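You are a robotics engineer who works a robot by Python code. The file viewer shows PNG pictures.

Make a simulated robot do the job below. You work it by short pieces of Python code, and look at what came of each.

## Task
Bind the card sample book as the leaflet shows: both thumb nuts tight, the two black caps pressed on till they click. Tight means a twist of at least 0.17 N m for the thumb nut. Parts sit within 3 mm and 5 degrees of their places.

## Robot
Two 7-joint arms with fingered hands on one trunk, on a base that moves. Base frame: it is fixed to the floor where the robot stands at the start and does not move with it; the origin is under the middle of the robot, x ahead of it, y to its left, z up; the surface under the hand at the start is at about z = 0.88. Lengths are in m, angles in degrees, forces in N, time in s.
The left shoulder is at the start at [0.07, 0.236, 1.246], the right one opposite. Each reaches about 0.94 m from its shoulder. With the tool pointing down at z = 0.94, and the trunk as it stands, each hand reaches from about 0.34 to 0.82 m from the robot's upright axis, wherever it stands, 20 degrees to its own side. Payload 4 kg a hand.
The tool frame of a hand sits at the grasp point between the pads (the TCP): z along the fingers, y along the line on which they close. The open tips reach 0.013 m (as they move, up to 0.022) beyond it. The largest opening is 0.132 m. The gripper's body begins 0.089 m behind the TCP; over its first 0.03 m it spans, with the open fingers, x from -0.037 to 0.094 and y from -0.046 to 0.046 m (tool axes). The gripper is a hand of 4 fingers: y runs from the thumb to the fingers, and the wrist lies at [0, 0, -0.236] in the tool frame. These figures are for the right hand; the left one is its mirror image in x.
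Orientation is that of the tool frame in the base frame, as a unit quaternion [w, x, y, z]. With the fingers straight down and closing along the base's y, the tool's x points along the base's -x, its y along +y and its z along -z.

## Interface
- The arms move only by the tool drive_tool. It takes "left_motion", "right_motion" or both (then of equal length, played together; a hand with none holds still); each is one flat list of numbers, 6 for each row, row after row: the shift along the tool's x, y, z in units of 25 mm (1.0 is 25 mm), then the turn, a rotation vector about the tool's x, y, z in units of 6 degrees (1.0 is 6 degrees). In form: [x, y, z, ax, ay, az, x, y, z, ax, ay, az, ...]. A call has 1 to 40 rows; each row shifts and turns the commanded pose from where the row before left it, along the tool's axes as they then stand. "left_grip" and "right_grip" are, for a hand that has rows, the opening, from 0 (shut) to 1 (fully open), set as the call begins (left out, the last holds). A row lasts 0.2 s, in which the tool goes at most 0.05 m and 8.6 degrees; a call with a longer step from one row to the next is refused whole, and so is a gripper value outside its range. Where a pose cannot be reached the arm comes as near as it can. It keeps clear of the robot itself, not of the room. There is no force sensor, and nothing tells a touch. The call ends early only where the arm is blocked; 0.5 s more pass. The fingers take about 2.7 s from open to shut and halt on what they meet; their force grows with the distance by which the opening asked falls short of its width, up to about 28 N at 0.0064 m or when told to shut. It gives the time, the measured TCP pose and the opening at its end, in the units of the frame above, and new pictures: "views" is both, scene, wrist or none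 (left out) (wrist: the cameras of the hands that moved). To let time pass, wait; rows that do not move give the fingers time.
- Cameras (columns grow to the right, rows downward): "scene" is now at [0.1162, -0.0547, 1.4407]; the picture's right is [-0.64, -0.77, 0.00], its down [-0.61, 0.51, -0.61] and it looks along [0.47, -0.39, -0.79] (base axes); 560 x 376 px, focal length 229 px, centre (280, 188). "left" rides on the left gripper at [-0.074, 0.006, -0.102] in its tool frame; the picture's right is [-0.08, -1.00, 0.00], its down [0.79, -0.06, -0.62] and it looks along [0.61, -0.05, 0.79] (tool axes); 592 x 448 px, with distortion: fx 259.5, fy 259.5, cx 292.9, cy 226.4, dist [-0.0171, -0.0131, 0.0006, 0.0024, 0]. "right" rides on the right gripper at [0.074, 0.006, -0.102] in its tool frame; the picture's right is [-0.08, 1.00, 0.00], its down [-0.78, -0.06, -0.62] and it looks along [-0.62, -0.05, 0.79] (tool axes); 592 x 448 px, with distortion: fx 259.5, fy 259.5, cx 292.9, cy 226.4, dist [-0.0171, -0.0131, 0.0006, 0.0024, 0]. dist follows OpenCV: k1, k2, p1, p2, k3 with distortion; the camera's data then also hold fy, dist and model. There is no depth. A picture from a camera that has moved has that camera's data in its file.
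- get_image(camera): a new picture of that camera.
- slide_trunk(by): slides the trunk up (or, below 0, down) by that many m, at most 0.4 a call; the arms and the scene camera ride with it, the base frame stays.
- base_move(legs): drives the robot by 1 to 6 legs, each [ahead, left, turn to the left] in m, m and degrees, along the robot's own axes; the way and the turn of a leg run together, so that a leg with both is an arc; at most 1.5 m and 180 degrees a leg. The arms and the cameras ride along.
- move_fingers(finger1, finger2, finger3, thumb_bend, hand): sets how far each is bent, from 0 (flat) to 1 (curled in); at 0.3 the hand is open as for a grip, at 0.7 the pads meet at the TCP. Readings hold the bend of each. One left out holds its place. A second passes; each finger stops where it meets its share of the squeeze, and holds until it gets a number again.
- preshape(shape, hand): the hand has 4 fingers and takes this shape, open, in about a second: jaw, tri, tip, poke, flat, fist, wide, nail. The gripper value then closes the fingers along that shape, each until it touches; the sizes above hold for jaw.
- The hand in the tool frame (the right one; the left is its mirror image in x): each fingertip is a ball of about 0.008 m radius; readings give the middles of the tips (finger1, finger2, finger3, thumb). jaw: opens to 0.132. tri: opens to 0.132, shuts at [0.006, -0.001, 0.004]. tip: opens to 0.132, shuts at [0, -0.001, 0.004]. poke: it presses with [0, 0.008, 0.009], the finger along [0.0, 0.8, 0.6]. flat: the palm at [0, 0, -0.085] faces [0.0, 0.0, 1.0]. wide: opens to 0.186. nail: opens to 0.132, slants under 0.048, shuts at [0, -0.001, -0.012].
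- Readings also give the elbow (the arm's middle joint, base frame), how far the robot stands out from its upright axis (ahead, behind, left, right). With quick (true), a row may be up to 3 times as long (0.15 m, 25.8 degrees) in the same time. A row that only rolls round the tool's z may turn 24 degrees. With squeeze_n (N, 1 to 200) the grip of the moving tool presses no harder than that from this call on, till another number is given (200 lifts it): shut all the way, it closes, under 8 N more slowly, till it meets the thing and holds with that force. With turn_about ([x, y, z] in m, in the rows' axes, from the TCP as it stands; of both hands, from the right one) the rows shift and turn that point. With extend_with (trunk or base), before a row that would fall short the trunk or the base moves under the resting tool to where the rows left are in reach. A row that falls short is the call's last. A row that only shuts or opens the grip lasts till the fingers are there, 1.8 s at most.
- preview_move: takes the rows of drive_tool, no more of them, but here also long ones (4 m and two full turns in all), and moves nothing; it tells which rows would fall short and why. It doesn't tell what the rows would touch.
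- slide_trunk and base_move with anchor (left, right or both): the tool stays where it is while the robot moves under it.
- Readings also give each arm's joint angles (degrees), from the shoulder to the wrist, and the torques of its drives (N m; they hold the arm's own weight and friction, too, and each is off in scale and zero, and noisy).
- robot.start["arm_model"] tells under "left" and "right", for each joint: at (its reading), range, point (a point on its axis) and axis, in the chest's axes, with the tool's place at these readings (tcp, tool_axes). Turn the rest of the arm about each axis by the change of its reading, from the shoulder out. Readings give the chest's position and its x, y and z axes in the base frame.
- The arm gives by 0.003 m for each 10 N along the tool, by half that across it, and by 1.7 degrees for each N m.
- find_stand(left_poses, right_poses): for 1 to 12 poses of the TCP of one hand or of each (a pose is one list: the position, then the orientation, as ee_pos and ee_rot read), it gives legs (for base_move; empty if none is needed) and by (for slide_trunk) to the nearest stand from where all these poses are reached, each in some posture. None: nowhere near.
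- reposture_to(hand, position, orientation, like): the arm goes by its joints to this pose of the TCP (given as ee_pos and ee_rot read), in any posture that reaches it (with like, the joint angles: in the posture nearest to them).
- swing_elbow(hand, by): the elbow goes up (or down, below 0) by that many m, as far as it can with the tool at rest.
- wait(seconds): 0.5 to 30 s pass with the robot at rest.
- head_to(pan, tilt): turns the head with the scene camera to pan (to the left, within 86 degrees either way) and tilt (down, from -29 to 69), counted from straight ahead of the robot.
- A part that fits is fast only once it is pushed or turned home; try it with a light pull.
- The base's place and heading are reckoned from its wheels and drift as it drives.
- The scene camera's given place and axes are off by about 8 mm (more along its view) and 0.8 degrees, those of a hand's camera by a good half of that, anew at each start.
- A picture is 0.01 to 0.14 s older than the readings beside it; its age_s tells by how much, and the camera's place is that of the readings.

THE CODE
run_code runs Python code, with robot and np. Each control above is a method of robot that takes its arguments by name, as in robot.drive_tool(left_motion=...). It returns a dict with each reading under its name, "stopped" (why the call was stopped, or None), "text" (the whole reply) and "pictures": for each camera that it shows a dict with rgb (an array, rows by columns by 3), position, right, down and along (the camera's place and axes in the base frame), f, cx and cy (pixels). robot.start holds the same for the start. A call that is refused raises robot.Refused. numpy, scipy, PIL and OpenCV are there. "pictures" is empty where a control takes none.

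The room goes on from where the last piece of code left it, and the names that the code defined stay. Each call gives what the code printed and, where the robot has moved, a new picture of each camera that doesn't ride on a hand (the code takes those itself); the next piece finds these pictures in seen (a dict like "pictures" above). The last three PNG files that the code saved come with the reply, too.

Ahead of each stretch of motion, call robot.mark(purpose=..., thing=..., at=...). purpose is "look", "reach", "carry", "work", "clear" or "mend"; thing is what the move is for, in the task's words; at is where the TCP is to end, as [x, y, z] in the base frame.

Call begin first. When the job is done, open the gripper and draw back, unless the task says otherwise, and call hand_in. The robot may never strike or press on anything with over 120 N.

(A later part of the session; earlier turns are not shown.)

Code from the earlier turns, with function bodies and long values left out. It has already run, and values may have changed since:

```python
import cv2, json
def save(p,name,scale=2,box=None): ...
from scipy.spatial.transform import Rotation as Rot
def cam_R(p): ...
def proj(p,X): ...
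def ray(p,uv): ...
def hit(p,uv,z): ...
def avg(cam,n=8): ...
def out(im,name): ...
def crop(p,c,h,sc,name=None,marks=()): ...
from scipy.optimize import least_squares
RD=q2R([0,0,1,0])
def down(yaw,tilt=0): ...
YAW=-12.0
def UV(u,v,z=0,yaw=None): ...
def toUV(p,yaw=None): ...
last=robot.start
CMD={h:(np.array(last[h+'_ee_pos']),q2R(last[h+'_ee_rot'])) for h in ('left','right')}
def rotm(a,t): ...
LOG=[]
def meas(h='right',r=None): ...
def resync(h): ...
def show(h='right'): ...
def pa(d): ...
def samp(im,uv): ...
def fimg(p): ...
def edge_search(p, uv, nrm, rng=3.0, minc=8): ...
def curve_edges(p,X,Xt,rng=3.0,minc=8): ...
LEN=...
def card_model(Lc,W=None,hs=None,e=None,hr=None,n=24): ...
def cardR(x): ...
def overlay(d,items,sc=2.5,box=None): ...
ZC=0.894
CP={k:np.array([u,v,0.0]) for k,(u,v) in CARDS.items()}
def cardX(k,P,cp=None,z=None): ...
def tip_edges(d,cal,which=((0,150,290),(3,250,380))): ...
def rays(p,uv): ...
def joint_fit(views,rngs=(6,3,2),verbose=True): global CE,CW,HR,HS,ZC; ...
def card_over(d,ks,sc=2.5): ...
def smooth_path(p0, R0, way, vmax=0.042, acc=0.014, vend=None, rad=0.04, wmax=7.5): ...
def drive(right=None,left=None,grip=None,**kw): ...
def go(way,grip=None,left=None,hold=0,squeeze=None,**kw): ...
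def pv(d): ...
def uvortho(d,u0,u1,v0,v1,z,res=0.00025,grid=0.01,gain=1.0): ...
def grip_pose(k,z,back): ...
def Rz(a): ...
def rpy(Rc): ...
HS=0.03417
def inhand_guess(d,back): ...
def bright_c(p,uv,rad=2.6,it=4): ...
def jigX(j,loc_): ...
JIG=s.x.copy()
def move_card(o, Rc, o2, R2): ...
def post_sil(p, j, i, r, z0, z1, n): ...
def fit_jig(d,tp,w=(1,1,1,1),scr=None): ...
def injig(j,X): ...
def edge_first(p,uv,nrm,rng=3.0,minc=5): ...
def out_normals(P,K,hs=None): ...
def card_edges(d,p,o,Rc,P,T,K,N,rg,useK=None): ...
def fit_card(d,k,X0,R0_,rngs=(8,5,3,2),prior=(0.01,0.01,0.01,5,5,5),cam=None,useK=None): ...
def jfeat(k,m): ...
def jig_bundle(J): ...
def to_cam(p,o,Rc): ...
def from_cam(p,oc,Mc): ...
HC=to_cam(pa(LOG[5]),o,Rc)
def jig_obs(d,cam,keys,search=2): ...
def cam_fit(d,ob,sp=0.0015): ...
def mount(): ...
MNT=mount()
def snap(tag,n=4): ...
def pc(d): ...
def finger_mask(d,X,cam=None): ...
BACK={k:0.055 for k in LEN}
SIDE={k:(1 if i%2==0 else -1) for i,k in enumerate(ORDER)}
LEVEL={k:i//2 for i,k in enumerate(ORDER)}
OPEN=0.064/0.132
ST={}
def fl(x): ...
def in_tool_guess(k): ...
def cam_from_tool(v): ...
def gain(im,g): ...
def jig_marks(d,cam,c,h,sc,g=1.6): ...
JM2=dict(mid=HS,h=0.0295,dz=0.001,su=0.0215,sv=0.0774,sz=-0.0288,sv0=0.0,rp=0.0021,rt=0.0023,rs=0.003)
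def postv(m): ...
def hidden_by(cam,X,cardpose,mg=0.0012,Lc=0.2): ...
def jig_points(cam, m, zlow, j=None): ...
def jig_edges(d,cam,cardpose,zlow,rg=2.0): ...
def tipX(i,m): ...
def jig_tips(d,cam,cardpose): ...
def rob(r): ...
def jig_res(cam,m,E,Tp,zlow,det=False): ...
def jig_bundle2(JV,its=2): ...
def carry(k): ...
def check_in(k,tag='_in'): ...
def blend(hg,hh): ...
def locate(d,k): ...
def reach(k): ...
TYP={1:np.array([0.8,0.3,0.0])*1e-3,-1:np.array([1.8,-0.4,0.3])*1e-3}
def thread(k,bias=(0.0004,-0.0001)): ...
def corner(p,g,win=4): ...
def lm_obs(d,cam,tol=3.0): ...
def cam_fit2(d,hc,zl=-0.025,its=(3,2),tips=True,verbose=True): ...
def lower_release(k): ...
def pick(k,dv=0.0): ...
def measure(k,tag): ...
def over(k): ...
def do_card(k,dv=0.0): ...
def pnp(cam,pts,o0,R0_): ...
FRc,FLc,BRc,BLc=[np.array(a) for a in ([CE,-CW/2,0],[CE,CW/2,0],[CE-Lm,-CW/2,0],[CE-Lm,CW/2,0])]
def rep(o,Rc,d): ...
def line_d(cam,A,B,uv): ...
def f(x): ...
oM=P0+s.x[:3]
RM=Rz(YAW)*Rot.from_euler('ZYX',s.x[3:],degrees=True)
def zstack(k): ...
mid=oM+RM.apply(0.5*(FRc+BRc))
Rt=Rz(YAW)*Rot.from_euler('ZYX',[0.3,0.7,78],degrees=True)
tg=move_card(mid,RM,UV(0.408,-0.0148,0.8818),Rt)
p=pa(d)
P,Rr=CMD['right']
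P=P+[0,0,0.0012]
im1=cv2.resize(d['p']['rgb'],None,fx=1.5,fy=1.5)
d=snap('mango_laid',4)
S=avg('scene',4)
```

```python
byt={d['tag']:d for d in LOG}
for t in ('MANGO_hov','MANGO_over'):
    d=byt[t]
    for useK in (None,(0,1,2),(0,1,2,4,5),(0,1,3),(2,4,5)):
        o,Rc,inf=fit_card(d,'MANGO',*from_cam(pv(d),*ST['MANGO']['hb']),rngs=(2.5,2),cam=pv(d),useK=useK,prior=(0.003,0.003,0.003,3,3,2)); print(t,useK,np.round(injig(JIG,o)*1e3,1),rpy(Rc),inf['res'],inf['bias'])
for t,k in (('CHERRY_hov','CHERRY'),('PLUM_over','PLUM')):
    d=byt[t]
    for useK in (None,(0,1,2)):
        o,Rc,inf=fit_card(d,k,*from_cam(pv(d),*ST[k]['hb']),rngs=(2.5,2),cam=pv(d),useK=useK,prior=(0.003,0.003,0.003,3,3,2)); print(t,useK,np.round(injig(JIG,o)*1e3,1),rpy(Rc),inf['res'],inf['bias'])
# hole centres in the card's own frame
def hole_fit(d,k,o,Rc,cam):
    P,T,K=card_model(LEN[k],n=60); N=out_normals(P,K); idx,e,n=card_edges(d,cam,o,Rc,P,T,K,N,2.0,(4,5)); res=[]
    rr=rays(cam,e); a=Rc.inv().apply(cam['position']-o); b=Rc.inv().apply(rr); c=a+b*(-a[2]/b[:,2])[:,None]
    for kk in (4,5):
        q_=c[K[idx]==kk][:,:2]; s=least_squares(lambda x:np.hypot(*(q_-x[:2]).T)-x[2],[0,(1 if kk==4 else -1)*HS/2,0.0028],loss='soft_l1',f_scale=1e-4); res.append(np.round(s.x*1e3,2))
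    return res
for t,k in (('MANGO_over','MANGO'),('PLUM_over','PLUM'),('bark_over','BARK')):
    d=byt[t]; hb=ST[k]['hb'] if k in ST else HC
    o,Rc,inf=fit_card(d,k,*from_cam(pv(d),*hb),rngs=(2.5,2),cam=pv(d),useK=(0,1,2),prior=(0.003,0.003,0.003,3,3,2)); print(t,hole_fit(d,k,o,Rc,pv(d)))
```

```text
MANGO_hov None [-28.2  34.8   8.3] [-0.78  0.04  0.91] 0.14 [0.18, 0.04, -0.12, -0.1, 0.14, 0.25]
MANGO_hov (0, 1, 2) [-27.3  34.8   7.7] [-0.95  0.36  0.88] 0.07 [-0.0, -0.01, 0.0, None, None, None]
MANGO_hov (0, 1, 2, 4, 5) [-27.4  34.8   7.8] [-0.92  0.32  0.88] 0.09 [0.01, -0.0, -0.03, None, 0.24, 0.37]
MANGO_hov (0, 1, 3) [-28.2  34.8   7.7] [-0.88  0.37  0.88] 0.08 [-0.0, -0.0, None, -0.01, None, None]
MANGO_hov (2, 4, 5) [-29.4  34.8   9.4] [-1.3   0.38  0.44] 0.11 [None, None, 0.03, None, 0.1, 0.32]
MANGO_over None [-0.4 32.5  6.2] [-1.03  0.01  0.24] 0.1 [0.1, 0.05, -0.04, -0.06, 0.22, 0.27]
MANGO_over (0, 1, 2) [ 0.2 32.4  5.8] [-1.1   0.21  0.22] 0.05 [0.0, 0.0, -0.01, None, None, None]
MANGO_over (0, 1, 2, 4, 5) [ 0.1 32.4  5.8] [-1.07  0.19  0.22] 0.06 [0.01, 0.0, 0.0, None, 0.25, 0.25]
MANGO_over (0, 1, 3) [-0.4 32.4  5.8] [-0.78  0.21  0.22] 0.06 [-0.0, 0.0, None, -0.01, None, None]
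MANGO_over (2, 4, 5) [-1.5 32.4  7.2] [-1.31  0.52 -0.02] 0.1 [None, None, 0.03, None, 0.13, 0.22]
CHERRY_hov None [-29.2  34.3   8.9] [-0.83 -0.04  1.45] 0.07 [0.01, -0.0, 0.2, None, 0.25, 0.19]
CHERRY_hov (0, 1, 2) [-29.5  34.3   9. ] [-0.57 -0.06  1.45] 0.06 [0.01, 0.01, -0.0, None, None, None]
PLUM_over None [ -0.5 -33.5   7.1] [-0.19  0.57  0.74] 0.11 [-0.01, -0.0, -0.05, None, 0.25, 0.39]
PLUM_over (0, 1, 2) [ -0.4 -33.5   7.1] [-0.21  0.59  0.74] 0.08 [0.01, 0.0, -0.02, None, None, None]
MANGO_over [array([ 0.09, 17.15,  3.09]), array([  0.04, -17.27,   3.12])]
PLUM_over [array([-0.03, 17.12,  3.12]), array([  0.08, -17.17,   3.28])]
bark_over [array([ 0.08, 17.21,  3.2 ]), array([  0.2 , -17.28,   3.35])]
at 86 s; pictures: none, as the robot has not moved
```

```python
HR=0.0031
_fit_card=fit_card
def fit_card(d,k,X0,R0_,useK=None,**kw): return _fit_card(d,k,X0,R0_,useK=(0,1,2,4,5) if useK is None else useK,**kw)
UB={1:0.0001,-1:0.0007}; SQ=10
def in_tool_guess(k): return np.array([-BACK[k],-0.0015,0.0042])
def locate(d,k):
    p=pc(d); best=None
    for du in (0,-0.004,-0.008,0.004,-0.012,0.008):
        o,Rc,inf=fit_card(d,k,UV(CP[k][0]+du,CP[k][1],ZC-0.001),Rz(YAW+CP[k][2]),rngs=(8,3,2),cam=p,prior=(0.003,0.006,0.001,0.25,0.25,3))
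        sc=inf['n'][2]+inf['n'][4]+inf['n'][5]-3*sum(abs((b if b is not None else 3)) for b in inf['bias'][4:])
        if best is None or sc>best[0]: best=(sc,o,Rc,inf)
        if sc>33: break
    sc,o,Rc,inf=best
    print(k,'at',np.round(toUV(o),4),rpy(Rc),'expected',np.round(CP[k],4),inf['res'],inf['n'],inf['bias'],round(sc,1))
    ST[k]=dict(o=o,Rc=Rc,inf=inf,sc=sc)
    return overlay(d,[(proj(p,inf['X']),(0,255,255))],1.5)
def over(k):
    d=ST[k]['d']; hc=blend(ST[k]['hg'],ST[k]['hc']); o,Rc=from_cam(pv(d),*hc); ST[k]['hb']=hc
    err=toUV(pv(d)['position']-pc(d)['position']); ch=0.4*(TYP[SIDE[k]]-err); ch[2]=min(ch[2],0)+0.7*max(ch[2],0)
    yaw=rpy(Rc)[2]; dy=np.clip(JIG[3]-yaw,-2,2)*0.9
    tg=move_card(o,Rz(0),jigX(JIG,np.array([UB[SIDE[k]]+0.0004,SIDE[k]*HS,0.0062])-ch),Rz(dy))
    go([tg],acc=0.008,vend=0.003,hold=1)
    return meas_over(k)
def meas_over(k):
    hc=ST[k]['hb']; d2=snap(k+'_over',6)
    o,Rc,inf=fit_card(d2,k,*from_cam(pa(d2),*hc),rngs=(2.5,2),cam=pa(d2),prior=(0.003,0.003,0.003,3,3,2)); h2=to_cam(pa(d2),o,Rc)
    if np.linalg.norm(h2[0]-hc[0])<0.001: hc=(0.5*(hc[0]+h2[0]),h2[1])
    else: print('card moved',np.round((h2[0]-hc[0])*1e3,1)); hc=h2
    ST[k]['hb']=hc
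    E,Tp=cam_fit2(d2,hc,zstack(k)+0.003,its=(2.5,2))
    o,Rc=from_cam(pv(d2),*hc); ST[k]['d_over']=d2; q_=injig(JIG,o)
    ST[k]['over_ok']=inf['res']<0.2 and abs(q_[0])<0.0025 and abs(q_[1]-SIDE[k]*HS)<0.0022 and 0.0033<q_[2]<0.011 and len(d2['jo'][3])>=2
    print(k,'over: card in jig',np.round(q_*1e3,1),rpy(Rc),'err',np.round(toUV(pv(d2)['position']-pc(d2)['position'])*1e3,1),inf['res'],inf['bias'])
    X=o+Rc.apply(card_model(LEN[k],n=60)[0])
    return overlay(d2,[(proj(pv(d2),X),(0,255,255)),(np.vstack([e for _,e,_ in E.values()]+[np.array(list(d2['jo'][3].values())).reshape(-1,2)]),(255,0,0))],4,(130,200,450,330))
def thread(k):
    d=ST[k]['d_over']; o,Rc=from_cam(pv(d),*ST[k]['hb']); q_=injig(JIG,o)
    cor=np.array([UB[SIDE[k]]-q_[0],SIDE[k]*HS-0.0001-q_[1]])*0.85; P,Rr=CMD['right']; P1=P+UV(cor[0],cor[1],0); print('correct',np.round(cor*1e3,1))
    zs=[0.6*q_[2]+0.4*0.0045]*(2 if np.linalg.norm(cor)>0.0006 else 1)+[0.0042,0.0025,0.0008,-0.001]
    drive([(P1+[0,0,z-q_[2]],Rr) for z in zs]); show()
    return check_in(k)
def check_in(k,tag='_in'):
    hc=ST[k]['hb']; d=snap(k+tag)
    o,Rc,inf=fit_card(d,k,*from_cam(pa(d),*hc),rngs=(8,5,3,2),cam=pa(d),useK=(0,1,2),prior=(0.002,0.002,0.004,3,5,1)); h2=to_cam(pa(d),o,Rc)
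    dt=MNT[1].apply(h2[0]-hc[0]); print('card shift in tool mm',np.round(dt*1e3,1),rpy(Rc),inf['res'])
    cam_fit2(d,h2,zstack(k)+0.003,verbose=False,tips=False); real=injig(JIG,from_cam(pv(d),*h2)[0]); print('  rigid',np.round(injig(JIG,from_cam(pv(d),*hc)[0])*1e3,1),'real',np.round(real*1e3,1))
    ST[k]['ok']=abs(dt[2])<0.0015 and real[2]<0.0005 and inf['res']<0.2 and last['right_gripper_width']>0.051
    ST[k]['d_in']=d
    return crop(d['p'],(290,265),160,4)[380:900]
def lower_release(k):
    d=ST[k]['d_in']; rg=injig(JIG,from_cam(pv(d),*ST[k]['hb'])[0]); zt_tool=(MNT[0]+MNT[1].apply(ST[k]['hb'][0]))[2]
    n_nb=LEVEL[k]+(1 if SIDE[k]<0 else 0); zt=-0.0295+0.002*n_nb+(0.0132-zt_tool)+0.0016
    dz=zt-np.clip(rg[2],-0.0045,0.0005); cor=np.clip(np.array([UB[SIDE[k]],SIDE[k]*HS])-rg[:2],-0.001,0.001)*0.6
    print('lower',round(dz*1e3,1),np.round(cor*1e3,1))
    if dz<-0.001:
        P,Rr=CMD['right']; go([(P+UV(cor[0],cor[1],dz*0.3),Rr),(P+UV(cor[0],cor[1],dz),Rr)],acc=0.002,vmax=0.004,vend=0.003,rad=0.001)
    robot.mark(purpose='clear',thing=k+' card',at=fl(CMD['right'][0]+[0,0,0.04]))
    drive([CMD['right']],grip=OPEN); d=snap(k+'_rel'); ST[k]['lies']=False
    try:
        cam_fit2(d,None,zstack(k)+0.003,verbose=False)
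        o,Rc,inf=fit_card(d,k,jigX(JIG,[0,SIDE[k]*HS,zstack(k)]),Rz(YAW+JIG[3]),rngs=(3,2),useK=(0,1,2),cam=pv(d),prior=(.001,.001,.003,.1,.1,2)); q_=injig(JIG,o); print(k,'lies at',np.round(q_*1e3,1),rpy(Rc),inf['res'],inf['n'],'expected z',round(zstack(k)*1e3,1))
        ST[k]['lies']=abs(q_[2]-zstack(k))<0.0015 and inf['res']<0.2 and inf['n'][2]>=8
    except Exception as ex: print(ex)
    return crop(d['p'],(290,255),160,4)[380:900]
def do_card(k,dv=0.0):
    ims=[]; ST[k]['ok']=False
    if ST[k]['sc']>26 and pick(k,dv):
        ims.append(carry(k))
        if ST[k]['hov_ok']:
            ims.append(over(k))
            if ST[k]['over_ok']: ims.append(thread(k))
    if ims: out(np.vstack(ims),'a.png')
CP['MANGO']=np.array([0.467,0.008,1.5]); locate(LOG[-1],'MANGO'); o=ST['MANGO']['o']; CP['MANGO']=np.r_[toUV(o)[:2],rpy(ST['MANGO']['Rc'])[2]]
P,Rk=grip_pose('MANGO',0.923,BACK['MANGO']); robot.mark(purpose='mend',thing='MANGO card',at=fl([P[0],P[1],0.899]))
go([(P,Rk)],grip=OPEN,acc=0.005,vend=0.004,hold=1)
out(locate(snap('MANGO_pre2'),'MANGO'),'b.png')
```

```text
MANGO at [0.4666 0.0047 0.8945] [-0.03  0.2  -1.85] expected [0.467 0.008 1.5  ] 0.04 [40, 46, 8, 0, 12, 0] [-0.0, -0.0, 0.09, None, 0.02, None] 10.9
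t 87.0 right uvz [0.4109 0.0083 0.921 ] err mm [-0.7  0.5 -2. ] deg [-0.12  0.1   0.18] w 0.0629 j [83.8, 22.1, -112.6, 110.3, -68.4, -14.0, 100.4]
MANGO at [0.4672 0.0042 0.8959] [ 0.01  0.25 -1.91] expected [ 0.4666  0.0047 -1.85  ] 0.07 [60, 60, 12, 0, 12, 12] [-0.01, 0.0, 0.09, None, 0.17, -0.14] 35.1
at 87 s; pictures: scene, b.png
```

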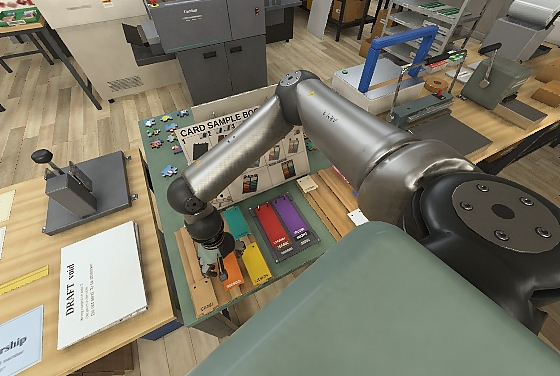

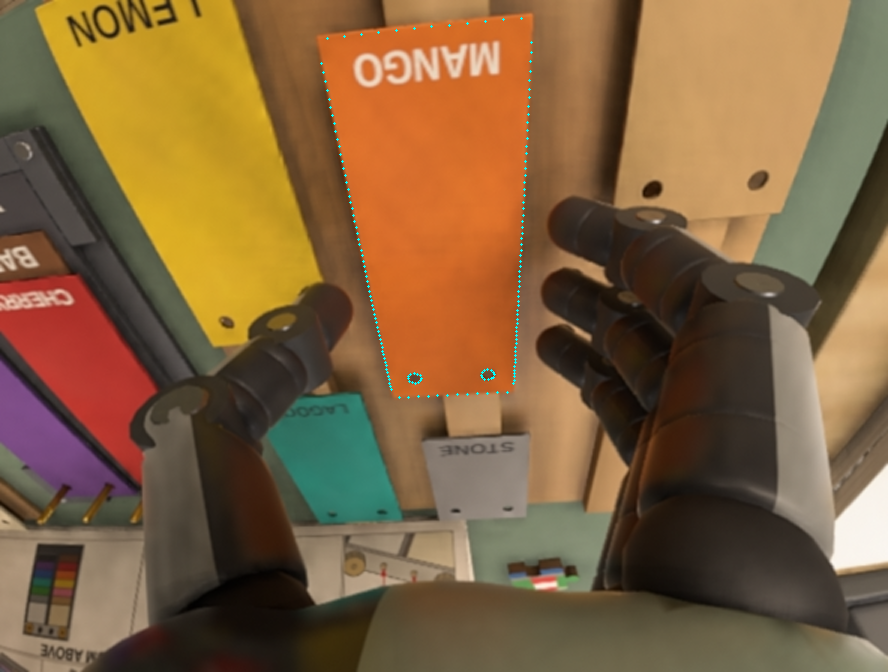

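```python
do_card('MANGO',0.0013); print(ST['MANGO']['ok'])
```

```text
t 88.1 right uvz [0.4139 0.0096 0.8983] err mm [ 1.5  0.5 -0.1] deg [-0.11 -0.01  0.24] w 0.0633 j [81.3, 21.4, -113.7, 107.4, -66.5, -15.7, 98.1]
grip 0.0538 [[0.0228, 0.0365, 0.005], [-0.0006, 0.0345, 0.0049], [-0.0225, 0.0354, 0.0053], [0.0004, -0.0361, 0.0037]]
in tool [-0.0544 -0.0008  0.003 ] [-0.68  0.05 -2.  ] 0.09 [38, 52, 12, 0, 12, 12]
t 92.3 right uvz [ 0.46   -0.1764  0.9295] err mm [ 0.1 -1.3  1.4] deg [-0.22 -0.14 -0.09] w 0.0536 j [88.3, 52.9, -117.6, 116.8, -64.1, -13.9, 72.6]
  jig {'p0+': (3, -0.02), 'p0-': (4, -0.19), 'p1+': (3, 0.07), 'p1-': (3, 0.07), 'p2+': (19, -0.06), 'p2-': (19, 0.03), 'p3+': (19, -0.03), 'p3-': (19, 0.04), 's0': (16, 0.14), 's1': (2, -0.2), 't0': [-0.3, 0.4], 't1': [-0.2, 0.0], 't2': [-0.3, -0.1], 't3': [-0.3, 0.5]} {'A': [0.3, -0.3], 'B': [0.2, -0.1]} dv [-0.9 -0.4  0.1] sd [0.27 0.33 0.23]
MANGO card in jig mm [-30.1  31.7   9.1] [-0.7  -0.06  0.54] in tool [-0.0543 -0.001   0.0028] 0.08 [37, 52, 12, 0, 12, 12] [-0.03, 0.0, 0.09, None, -0.25, 0.15]
t 93.4 right uvz [ 0.4898 -0.175   0.9267] err mm [-0.3 -1.7  1. ] deg [-0.23 -0.02  0.04] w 0.0536 j [88.7, 50.4, -117.8, 110.5, -63.0, -10.8, 69.4]
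  jig {'p2+': (19, -0.14), 'p2-': (19, -0.18), 's0': (16, -0.03), 't2': [-0.5, 0.2]} {'A': [0.2, -0.1], 'B': [-0.0, -0.0]} dv [-0.7  0.2 -1.1] sd [0.35 0.33 0.3 ]
MANGO over: card in jig [-0.1 35.6  6.2] [-0.74 -0.03  0.38] err [-0.5  0.4  0.6] 0.08 [0.03, -0.01, 0.05, None, -0.04, -0.01]
correct [ 0.2 -1.3]
t 95.1 right uvz [ 0.4903 -0.1756  0.9177] err mm [ 0.1 -1.  -0.8] deg [-0.1  -0.13  0.04] w 0.0536 j [87.7, 50.4, -118.0, 109.6, -62.0, -11.4, 68.5]
card shift in tool mm [-0.  -0.  -4.5] [ 0.28 -4.17  0.43] 0.08
  rigid [ 0.5 34.3 -1.7] real [ 0.5 34.3  2.8]
False
at 95 s; pictures: scene, a.png
```

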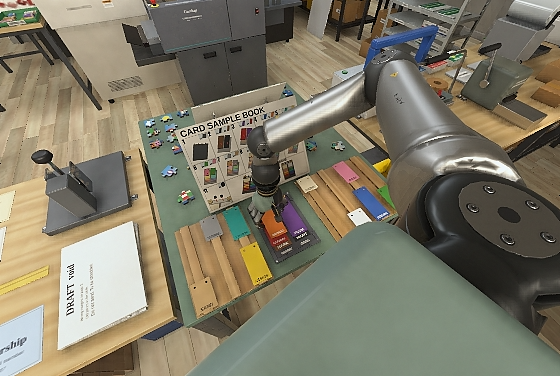

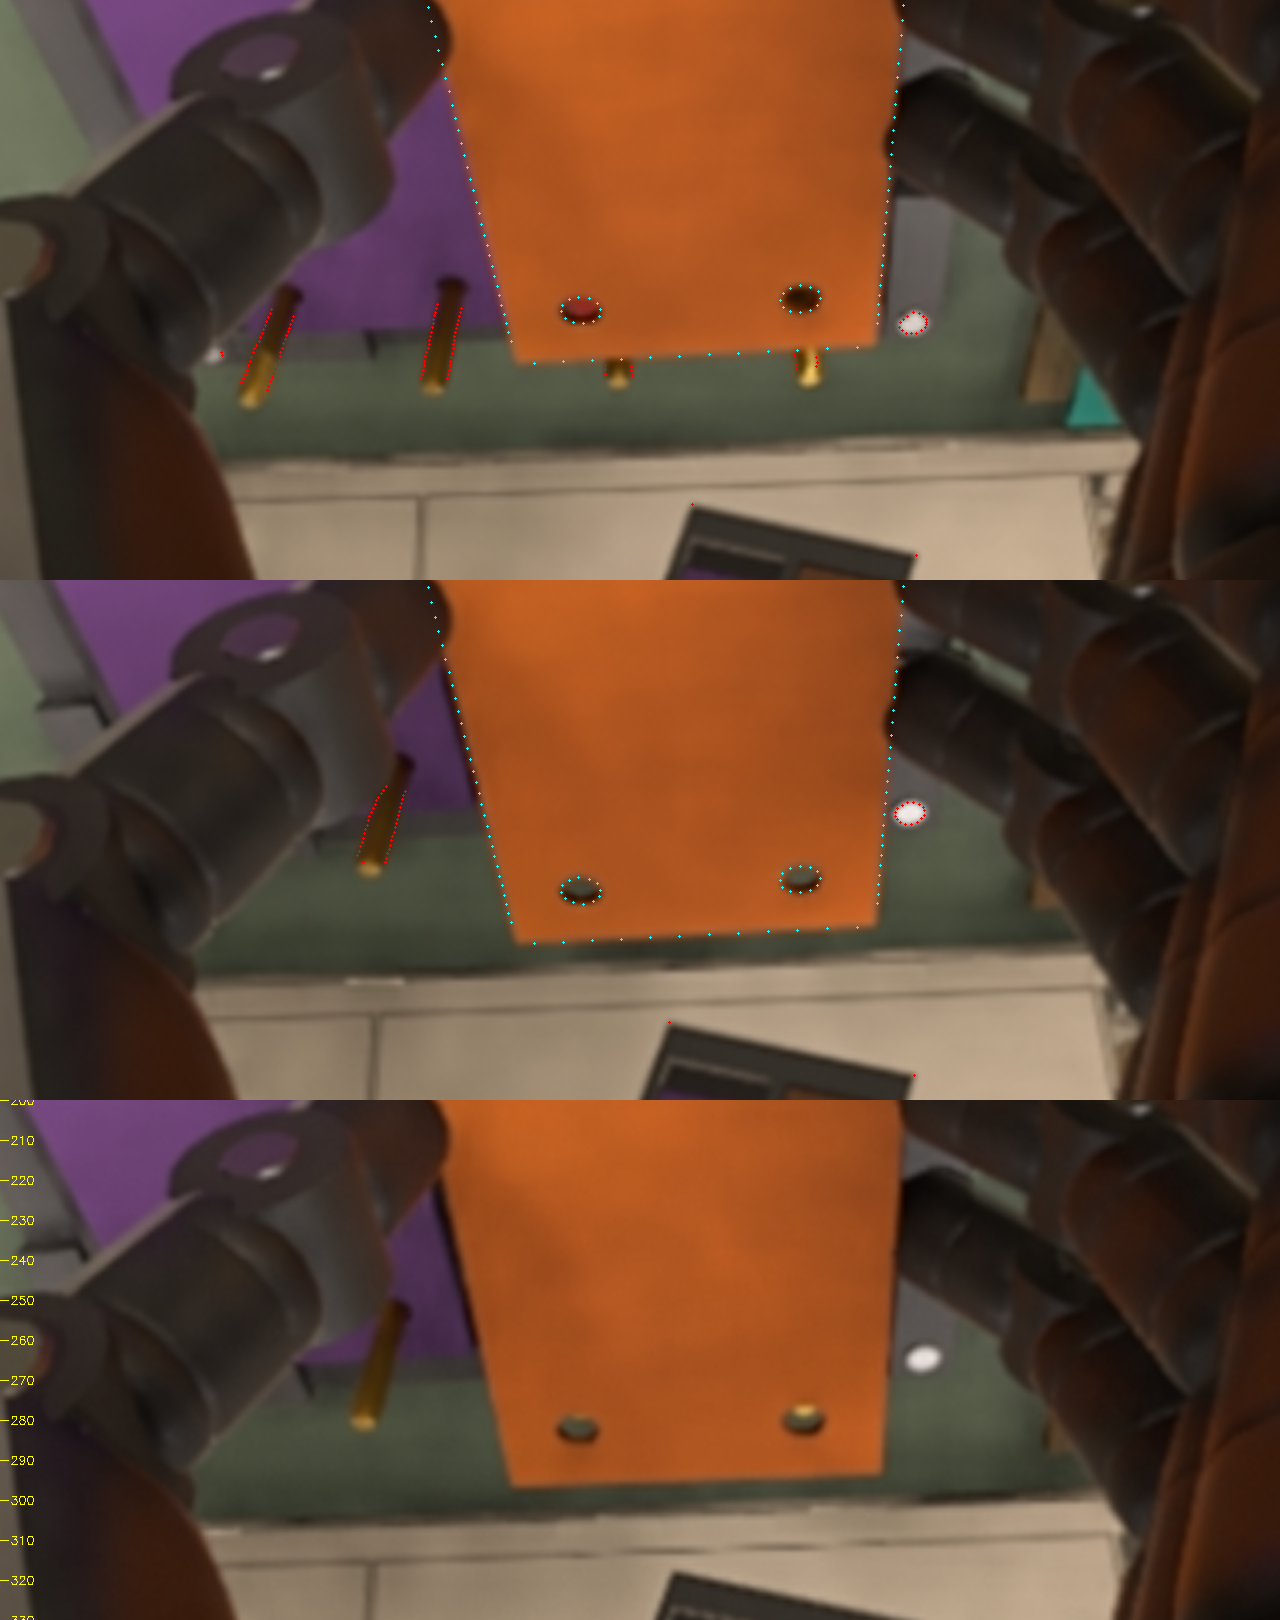

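```python
def hole_zoom(k,d,g=1.5):
    cam=pv(d); o,Rc,inf=fit_card(d,k,*from_cam(cam,*ST[k]['hb']),rngs=(8,5,3,2),cam=cam,useK=(0,1,2),prior=(0.002,0.002,0.004,3,5,1)); print(np.round(injig(JIG,o)*1e3,1),rpy(Rc))
    ims=[]; a=np.linspace(0,2*np.pi,40); cir=np.c_[np.cos(a),np.sin(a),0*a]
    for i,sg in (((1,-1),(0,1)) if SIDE[k]>0 else ((3,-1),(2,1))):
        hc_=np.array([0,sg*HS/2,0]); c=np.round(proj(cam,o+Rc.apply(hc_))).astype(int)
        im=gain(crop(d['p'],c,10,36),g); u0,v0=c[0]-10,c[1]-10
        for X,col in ((o+Rc.apply(hc_+cir*0.0031),(0,255,255)),(o+Rc.apply(hc_+cir*0.0031-[0,0,0.002]),(0,120,255)),(tipX(i,JM2)+cir*0.002,(255,0,0))):
            for uv in proj(cam,X): cv2.circle(im,(int((uv[0]-u0)*36),int((uv[1]-v0)*36)),2,col,-1)
        ims.append(im)
    return np.hstack(ims)
d=ST['MANGO']['d_in']; d['p']=dict(avg('right',12)); cam_fit2(d,ST['MANGO']['hb'],-0.02,tips=True)
out(hole_zoom('MANGO',d),'a.png')
```

```text
jig {'p2+': (19, -0.12), 'p2-': (18, -0.06), 's0': (16, -0.09), 't0': [-0.7, -0.5], 't2': [-0.4, 0.1]} {'A': [0.1, 0.1], 'B': [0.0, -0.1]} dv [-0.1  0.7 -1.1] sd [0.33 0.3  0.29]
[ 0.6 34.2  2.8] [ 0.29 -4.19  0.51]
at 95 s; pictures: a.png
```

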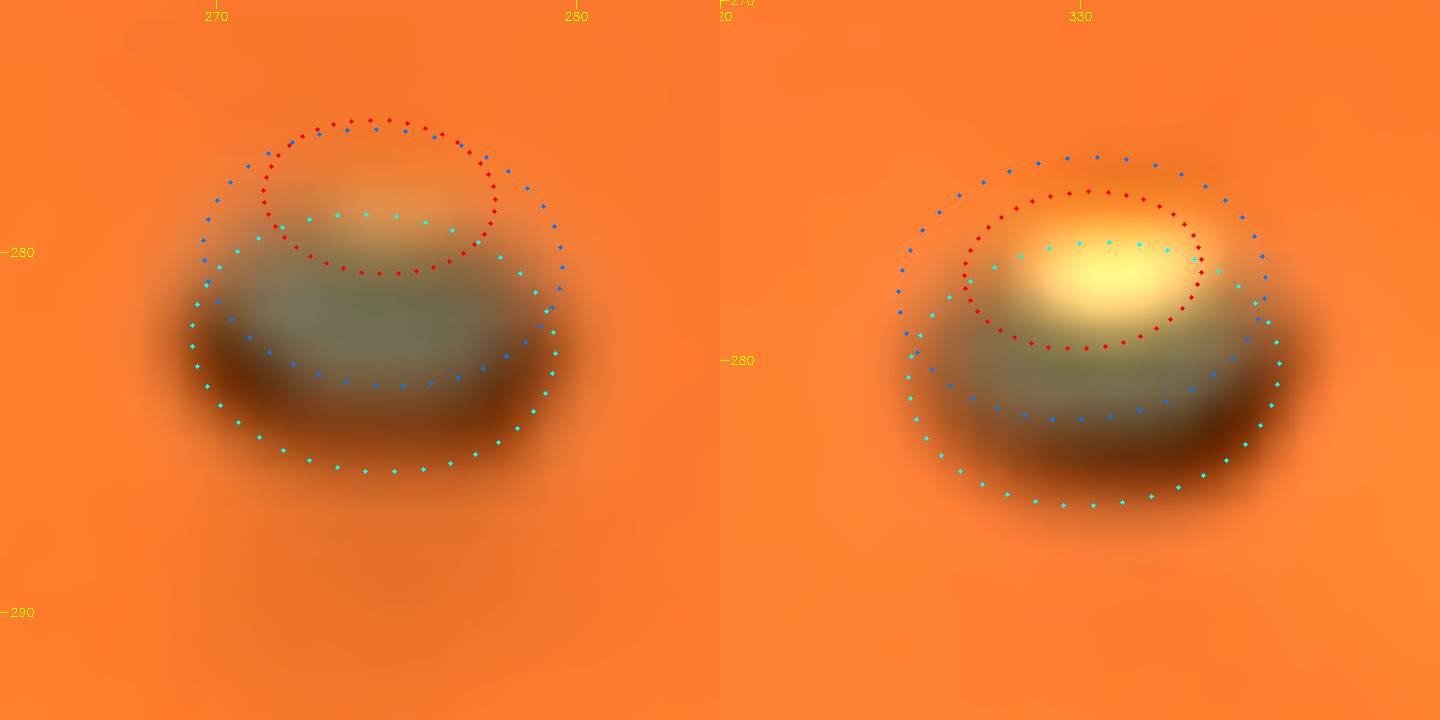

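```python
UB={1:-0.0008,-1:0.0006}
def nudge(k,du,dv,dz):
    P,Rr=CMD['right']; robot.mark(purpose='mend',thing=k+' card',at=fl(P+UV(du,dv,dz)))
    drive([(P+UV(du*0.6,dv*0.6,0),Rr),(P+UV(du,dv,0),Rr),(P+UV(du,dv,dz*0.3),Rr),(P+UV(du,dv,dz*0.65),Rr),(P+UV(du,dv,dz),Rr)]); show()
    im=check_in(k,'_n'); out(im,'b.png'); out(hole_zoom(k,ST[k]['d_in']),'a.png')
nudge('MANGO',-0.0014,0.0002,-0.002)
```

```text
t 96.4 right uvz [ 0.4894 -0.1743  0.9157] err mm [ 0.6  0.1 -0.8] deg [-0.22 -0.14  0.04] w 0.0536 j [87.5, 50.2, -118.0, 109.8, -62.0, -11.6, 68.8]
card shift in tool mm [ 0.1 -0.1 -4.2] [ 0.61 -3.72  0.39] 0.08
  rigid [-0.7 34.7 -3. ] real [-0.8 34.6  1.2]
[-0.8 34.6  1.2] [ 0.6  -3.74  0.41]
at 96 s; pictures: scene, b.png, a.png
```

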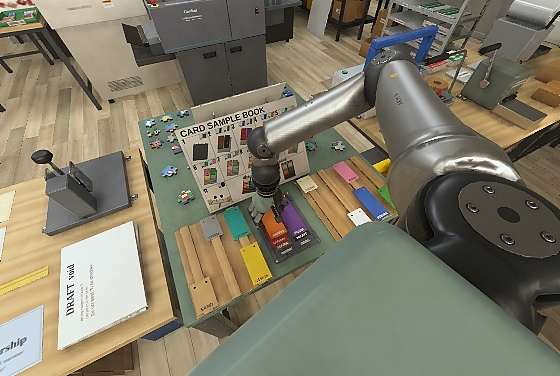

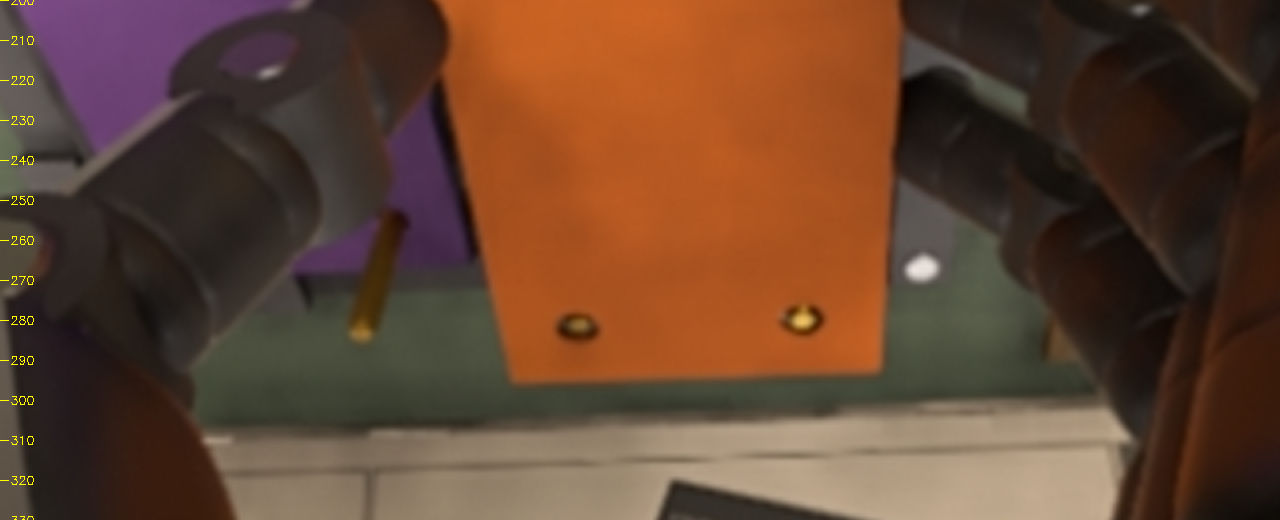

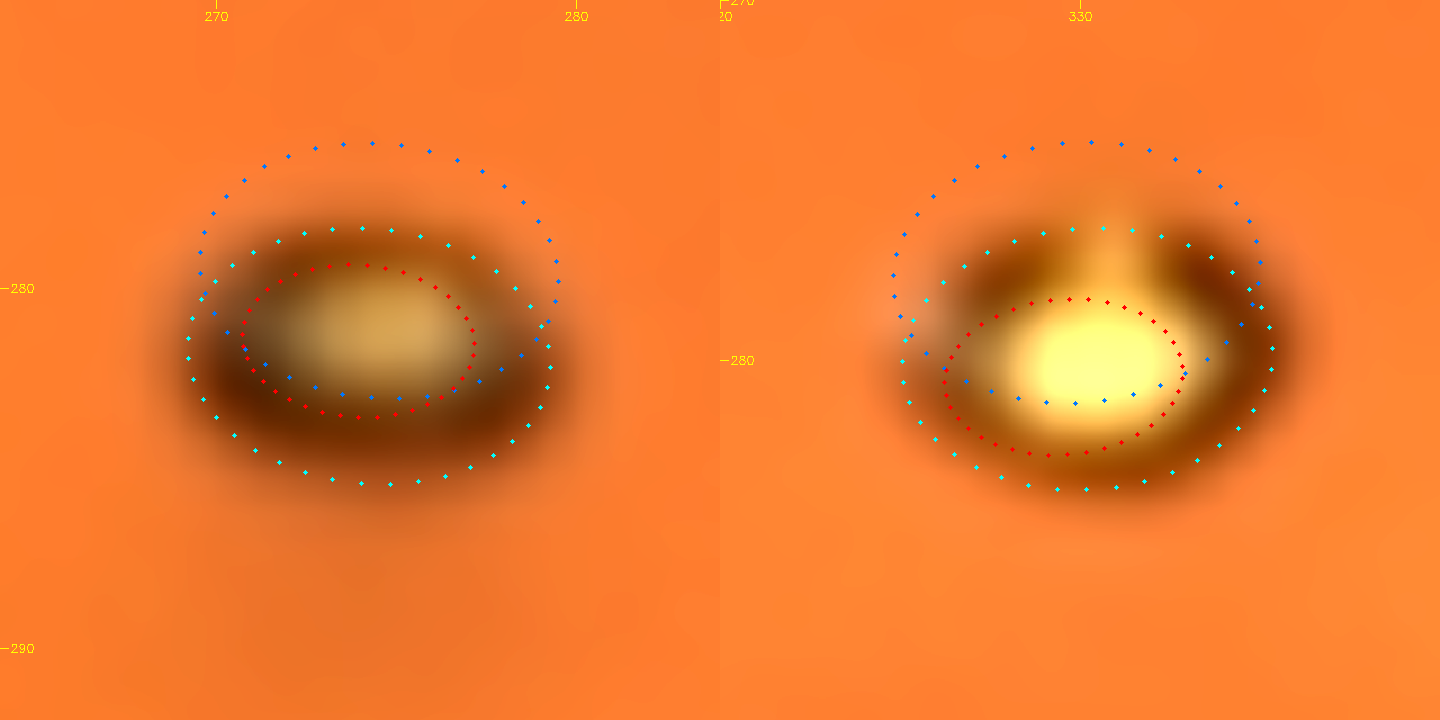

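```python
VB={1:0.0004,-1:0.0002}
def thread(k):
    d=ST[k]['d_over']; o,Rc=from_cam(pv(d),*ST[k]['hb']); q_=injig(JIG,o)
    cor=np.array([UB[SIDE[k]]-0.0002-q_[0],SIDE[k]*HS+VB[SIDE[k]]-q_[1]])*0.85; P,Rr=CMD['right']; P1=P+UV(cor[0],cor[1],0); print('correct',np.round(cor*1e3,1))
    zs=[0.6*q_[2]+0.4*0.0045]*(2 if np.linalg.norm(cor)>0.0006 else 1)+[0.0042,0.0025,0.0008,-0.001]
    drive([(P1+[0,0,z-q_[2]],Rr) for z in zs]); show()
    return check_in(k)
def over(k):
    d=ST[k]['d']; hc=blend(ST[k]['hg'],ST[k]['hc']); o,Rc=from_cam(pv(d),*hc); ST[k]['hb']=hc
    err=toUV(pv(d)['position']-pc(d)['position']); ch=0.4*(TYP[SIDE[k]]-err); ch[2]=min(ch[2],0)+0.7*max(ch[2],0)
    yaw=rpy(Rc)[2]; dy=np.clip(JIG[3]-yaw,-2,2)*0.9
    tg=move_card(o,Rz(0),jigX(JIG,np.array([UB[SIDE[k]]+0.0004,SIDE[k]*HS+VB[SIDE[k]],0.0062])-ch),Rz(dy))
    go([tg],acc=0.008,vend=0.003,hold=1)
    return meas_over(k)
def lower_release(k):
    d=ST[k]['d_in']; rg=injig(JIG,from_cam(pv(d),*ST[k]['hb'])[0]); zt_tool=(MNT[0]+MNT[1].apply(ST[k]['hb'][0]))[2]
    n_nb=LEVEL[k]+(1 if SIDE[k]<0 else 0); zt=-0.0295+0.002*n_nb+(0.0132-zt_tool)+0.0016
    dz=zt-np.clip(rg[2],-0.0045,0.0005); cor=np.clip(np.array([UB[SIDE[k]],SIDE[k]*HS+VB[SIDE[k]]])-rg[:2],-0.001,0.001)*0.6
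    print('lower',round(dz*1e3,1),np.round(cor*1e3,1))
    if dz<-0.001:
        P,Rr=CMD['right']; robot.mark(purpose='carry',thing=k+' card',at=fl(P+[0,0,dz])); go([(P+UV(cor[0],cor[1],dz*0.3),Rr),(P+UV(cor[0],cor[1],dz),Rr)],acc=0.002,vmax=0.004,vend=0.003,rad=0.001)
    robot.mark(purpose='clear',thing=k+' card',at=fl(CMD['right'][0]+[0,0,0.04]))
    drive([CMD['right']],grip=OPEN); d=snap(k+'_rel'); ST[k]['lies']=False
    try:
        cam_fit2(d,None,zstack(k)+0.003,verbose=False)
        o,Rc,inf=fit_card(d,k,jigX(JIG,[0,SIDE[k]*HS,zstack(k)]),Rz(YAW+JIG[3]),rngs=(3,2),useK=(0,1,2),cam=pv(d),prior=(.001,.001,.003,.1,.1,2)); q_=injig(JIG,o); print(k,'lies at',np.round(q_*1e3,1),rpy(Rc),inf['res'],inf['n'],'expected z',round(zstack(k)*1e3,1))
        ST[k]['lies']=abs(q_[2]-zstack(k))<0.0018 and inf['res']<0.2 and inf['n'][2]>=8
    except Exception as ex: print(ex)
    return crop(d['p'],(290,255),160,4)[380:900]
out(lower_release('MANGO'),'b.png')
if ST['MANGO']['lies']: out(reach('OCEAN'),'a.png')
```

```text
lower -10.5 [-0.1 -0.1]
t 97.7 right uvz [ 0.4886 -0.1742  0.9059] err mm [-0.1  0.2 -0.1] deg [-0.1  -0.13  0.04] w 0.0324 j [86.1, 49.7, -118.2, 108.4, -60.8, -12.2, 67.9]
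MANGO lies at [ -0.2  34.3 -26.3] [0.   0.   2.32] 0.77 [0, 14, 3, 0, 0, 0] expected z -23.5
at 99 s; pictures: scene, b.png
```

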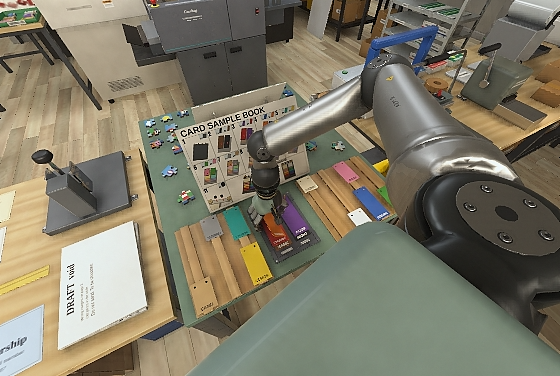

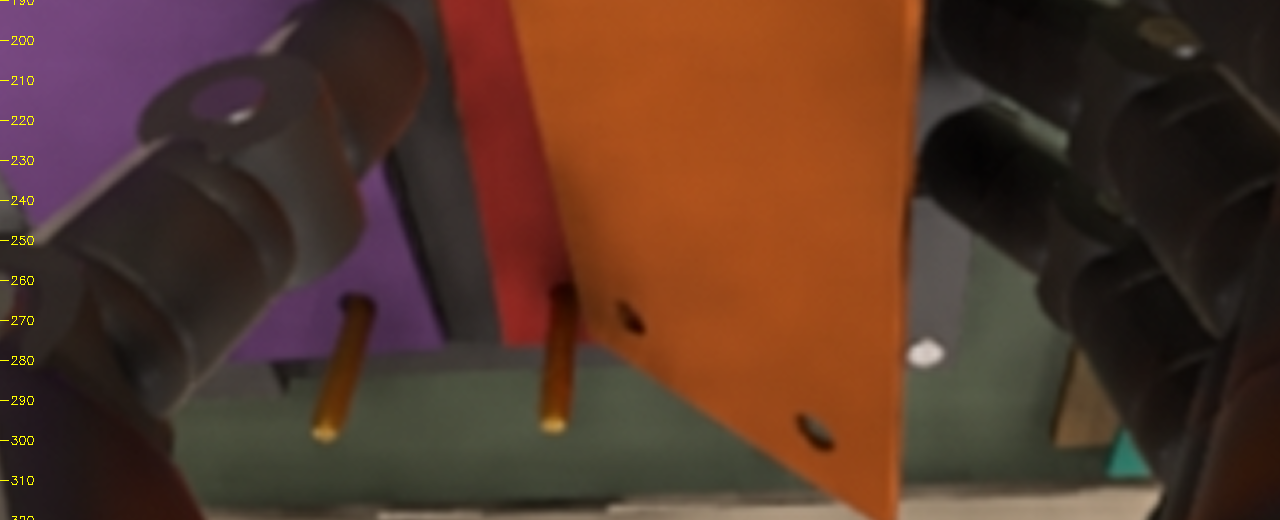

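```python
d=snap('mango_flip2',6); save(d['p'],'a.png',2.5); print(last['right_fingertips'],last['right_gripper_width'])
S=avg('scene',4); save(S,'b.png',7,(215,170,345,270))
```

```text
[[0.0228, 0.0411, 0.005], [-0.0006, 0.0414, 0.005], [-0.0229, 0.0406, 0.0051], [0.0001, -0.0398, 0.0032]] 0.0628
at 99 s; pictures: a.png, b.png
```

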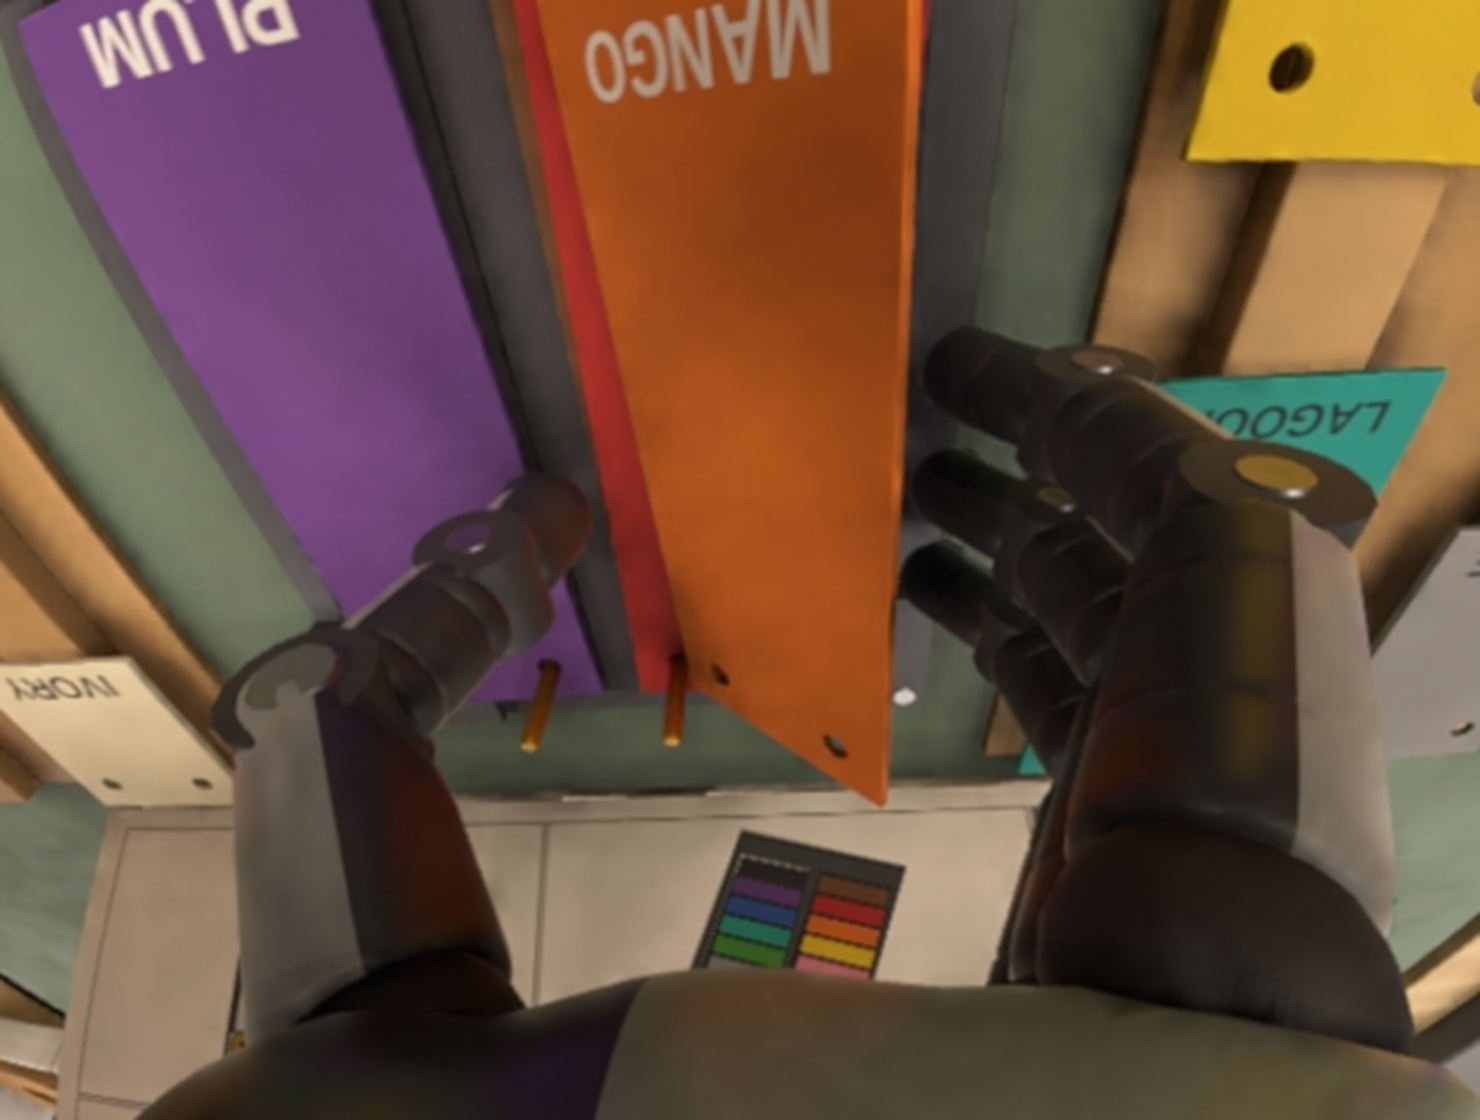

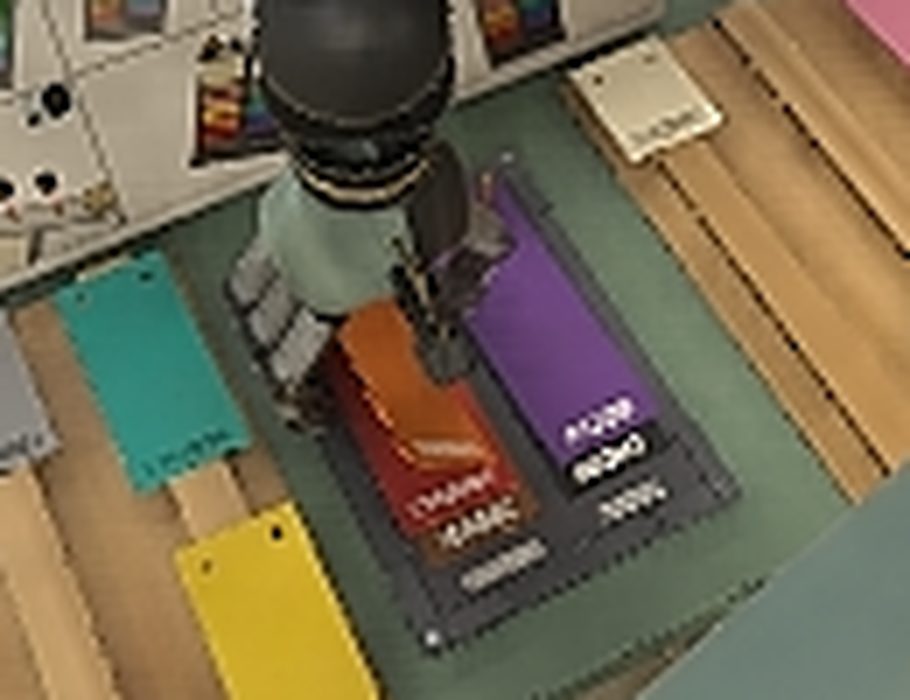

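```python
d=LOG[-1]; cam_fit2(d,None,-0.02,tips=False,verbose=False); cam=pv(d)
pts={'FL':(FLc,np.array([882,805])/2.5-0.3),'hR':(np.array([0,-HS/2,0]),np.array([719,674])/2.5-0.3),'hL':(np.array([0,HS/2,0]),np.array([836,744])/2.5-0.3)}
def f(x):
    o=jigX(JIG,x[:3]); Rc=Rz(YAW)*Rot.from_euler('ZYX',x[3:],degrees=True); W=lambda P:o+Rc.apply(P)
    r=[a for P,uv in pts.values() for a in (proj(cam,W(P))-uv)/0.5]
    r+=[line_d(cam,W(FRc),W(BRc),np.array(uv)/2.5-0.3)/0.5 for uv in [(538,10),(628,430),(690,675)]]+[line_d(cam,W(FLc),W(BLc),np.array(uv)/2.5-0.3)/0.5 for uv in [(908,10),(897,400)]]
    return np.array(r)
s=least_squares(f,[0,0.04,-0.005,2,0,42],x_scale=[1e-3]*3+[1]*3); print(np.round(s.fun,1),np.round(s.x[3:],1))
o=jigX(JIG,s.x[:3]); Rc=Rz(YAW)*Rot.from_euler('ZYX',s.x[3:],degrees=True)
for nm,P in [('FR',FRc),('FL',FLc),('BR',BRc),('BL',BLc)]: print(nm,np.round(injig(JIG,o+Rc.apply(P))*1e3,1))
print('tip1 in card',np.round(Rc.inv().apply(tipX(0,JM2)-o)*1e3,1))
Rr=Rot.from_matrix(cam_R(cam).T)*MNT[1].inv(); P0=cam['position']-Rr.apply(MNT[0]); print('tcp',np.round(injig(JIG,P0)*1e3,1),np.round(injig(JIG,CMD['right'][0])*1e3,1))
for t in last['right_fingertips']: print('finger',np.round(injig(JIG,P0+Rr.apply(t))*1e3,1))
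for k in ('PLUM','CHERRY'):
    o2,R2,inf=fit_card(d,k,jigX(JIG,[0,SIDE[k]*HS,zstack(k)]),Rz(YAW+JIG[3]+(2 if k=='PLUM' else 0)),rngs=(6,3,2),useK=(0,1,2) if k=='PLUM' else (1,),cam=cam,prior=(.001,.001,.0005,.1,.1,3)); print(k,np.round(injig(JIG,o2)*1e3,1),rpy(R2),inf['res'],inf['n'])
```

```text
[ 0.7  0.4 -0.3  0.6 -1.2 -0.8  1.4 -2.6  0.8 -0.2 -0. ] [ 2.7 -0.4 40.8]
FR [  8.3  19.3 -23.7]
FL [ 6.3 63.6 14.6]
BR [-132.4   13.7  -24.6]
BL [-134.4   57.9   13.7]
tip1 in card [ 5.3 11.4 -2.4]
tcp [-53.4  38.  -12.3] [-55.6  35.1 -11.6]
finger [-76.1  79.1 -17.5]
finger [-52.7  79.4 -17.4]
finger [-30.4  78.5 -17.5]
finger [-53.6  -1.8 -15.4]
PLUM [  0.4 -35.3 -25.5] [0.   0.12 2.26] 0.08 [45, 46, 8, 0, 0, 0]
CHERRY [  0.   35.4 -25.6] [ 0. -0.  0.] 0.2 [0, 50, 0, 0, 0, 0]
at 99 s; pictures: none, as the robot has not moved
```

```python
P,Rr=CMD['right']; T1=P+UV(-0.006,-0.006,0.020)
robot.mark(purpose='mend',thing='MANGO card',at=fl(T1))
drive([(P+(T1-P)*s_,Rr) for s_ in (0.2,0.5,0.8,1.0)]+[(T1,Rr)]*5,grip=0.0,squeeze_n=10); show(); print(last['right_fingertips'])
d=snap('mango_up2',4); save(d['p'],'a.png',2.5)
```

```text
t 101.4 right uvz [ 0.4832 -0.1811  0.9275] err mm [ 0.5 -0.7  1.5] deg [-0.1  -0.13  0.04] w 0.0046 j [88.3, 52.4, -117.4, 112.2, -63.4, -11.8, 69.0]
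[[0.0228, 0.0113, 0.0059], [0.0007, 0.011, 0.0047], [-0.0231, 0.0087, 0.0063], [0.0001, -0.0126, 0.0044]]
at 102 s; pictures: scene, a.png
```

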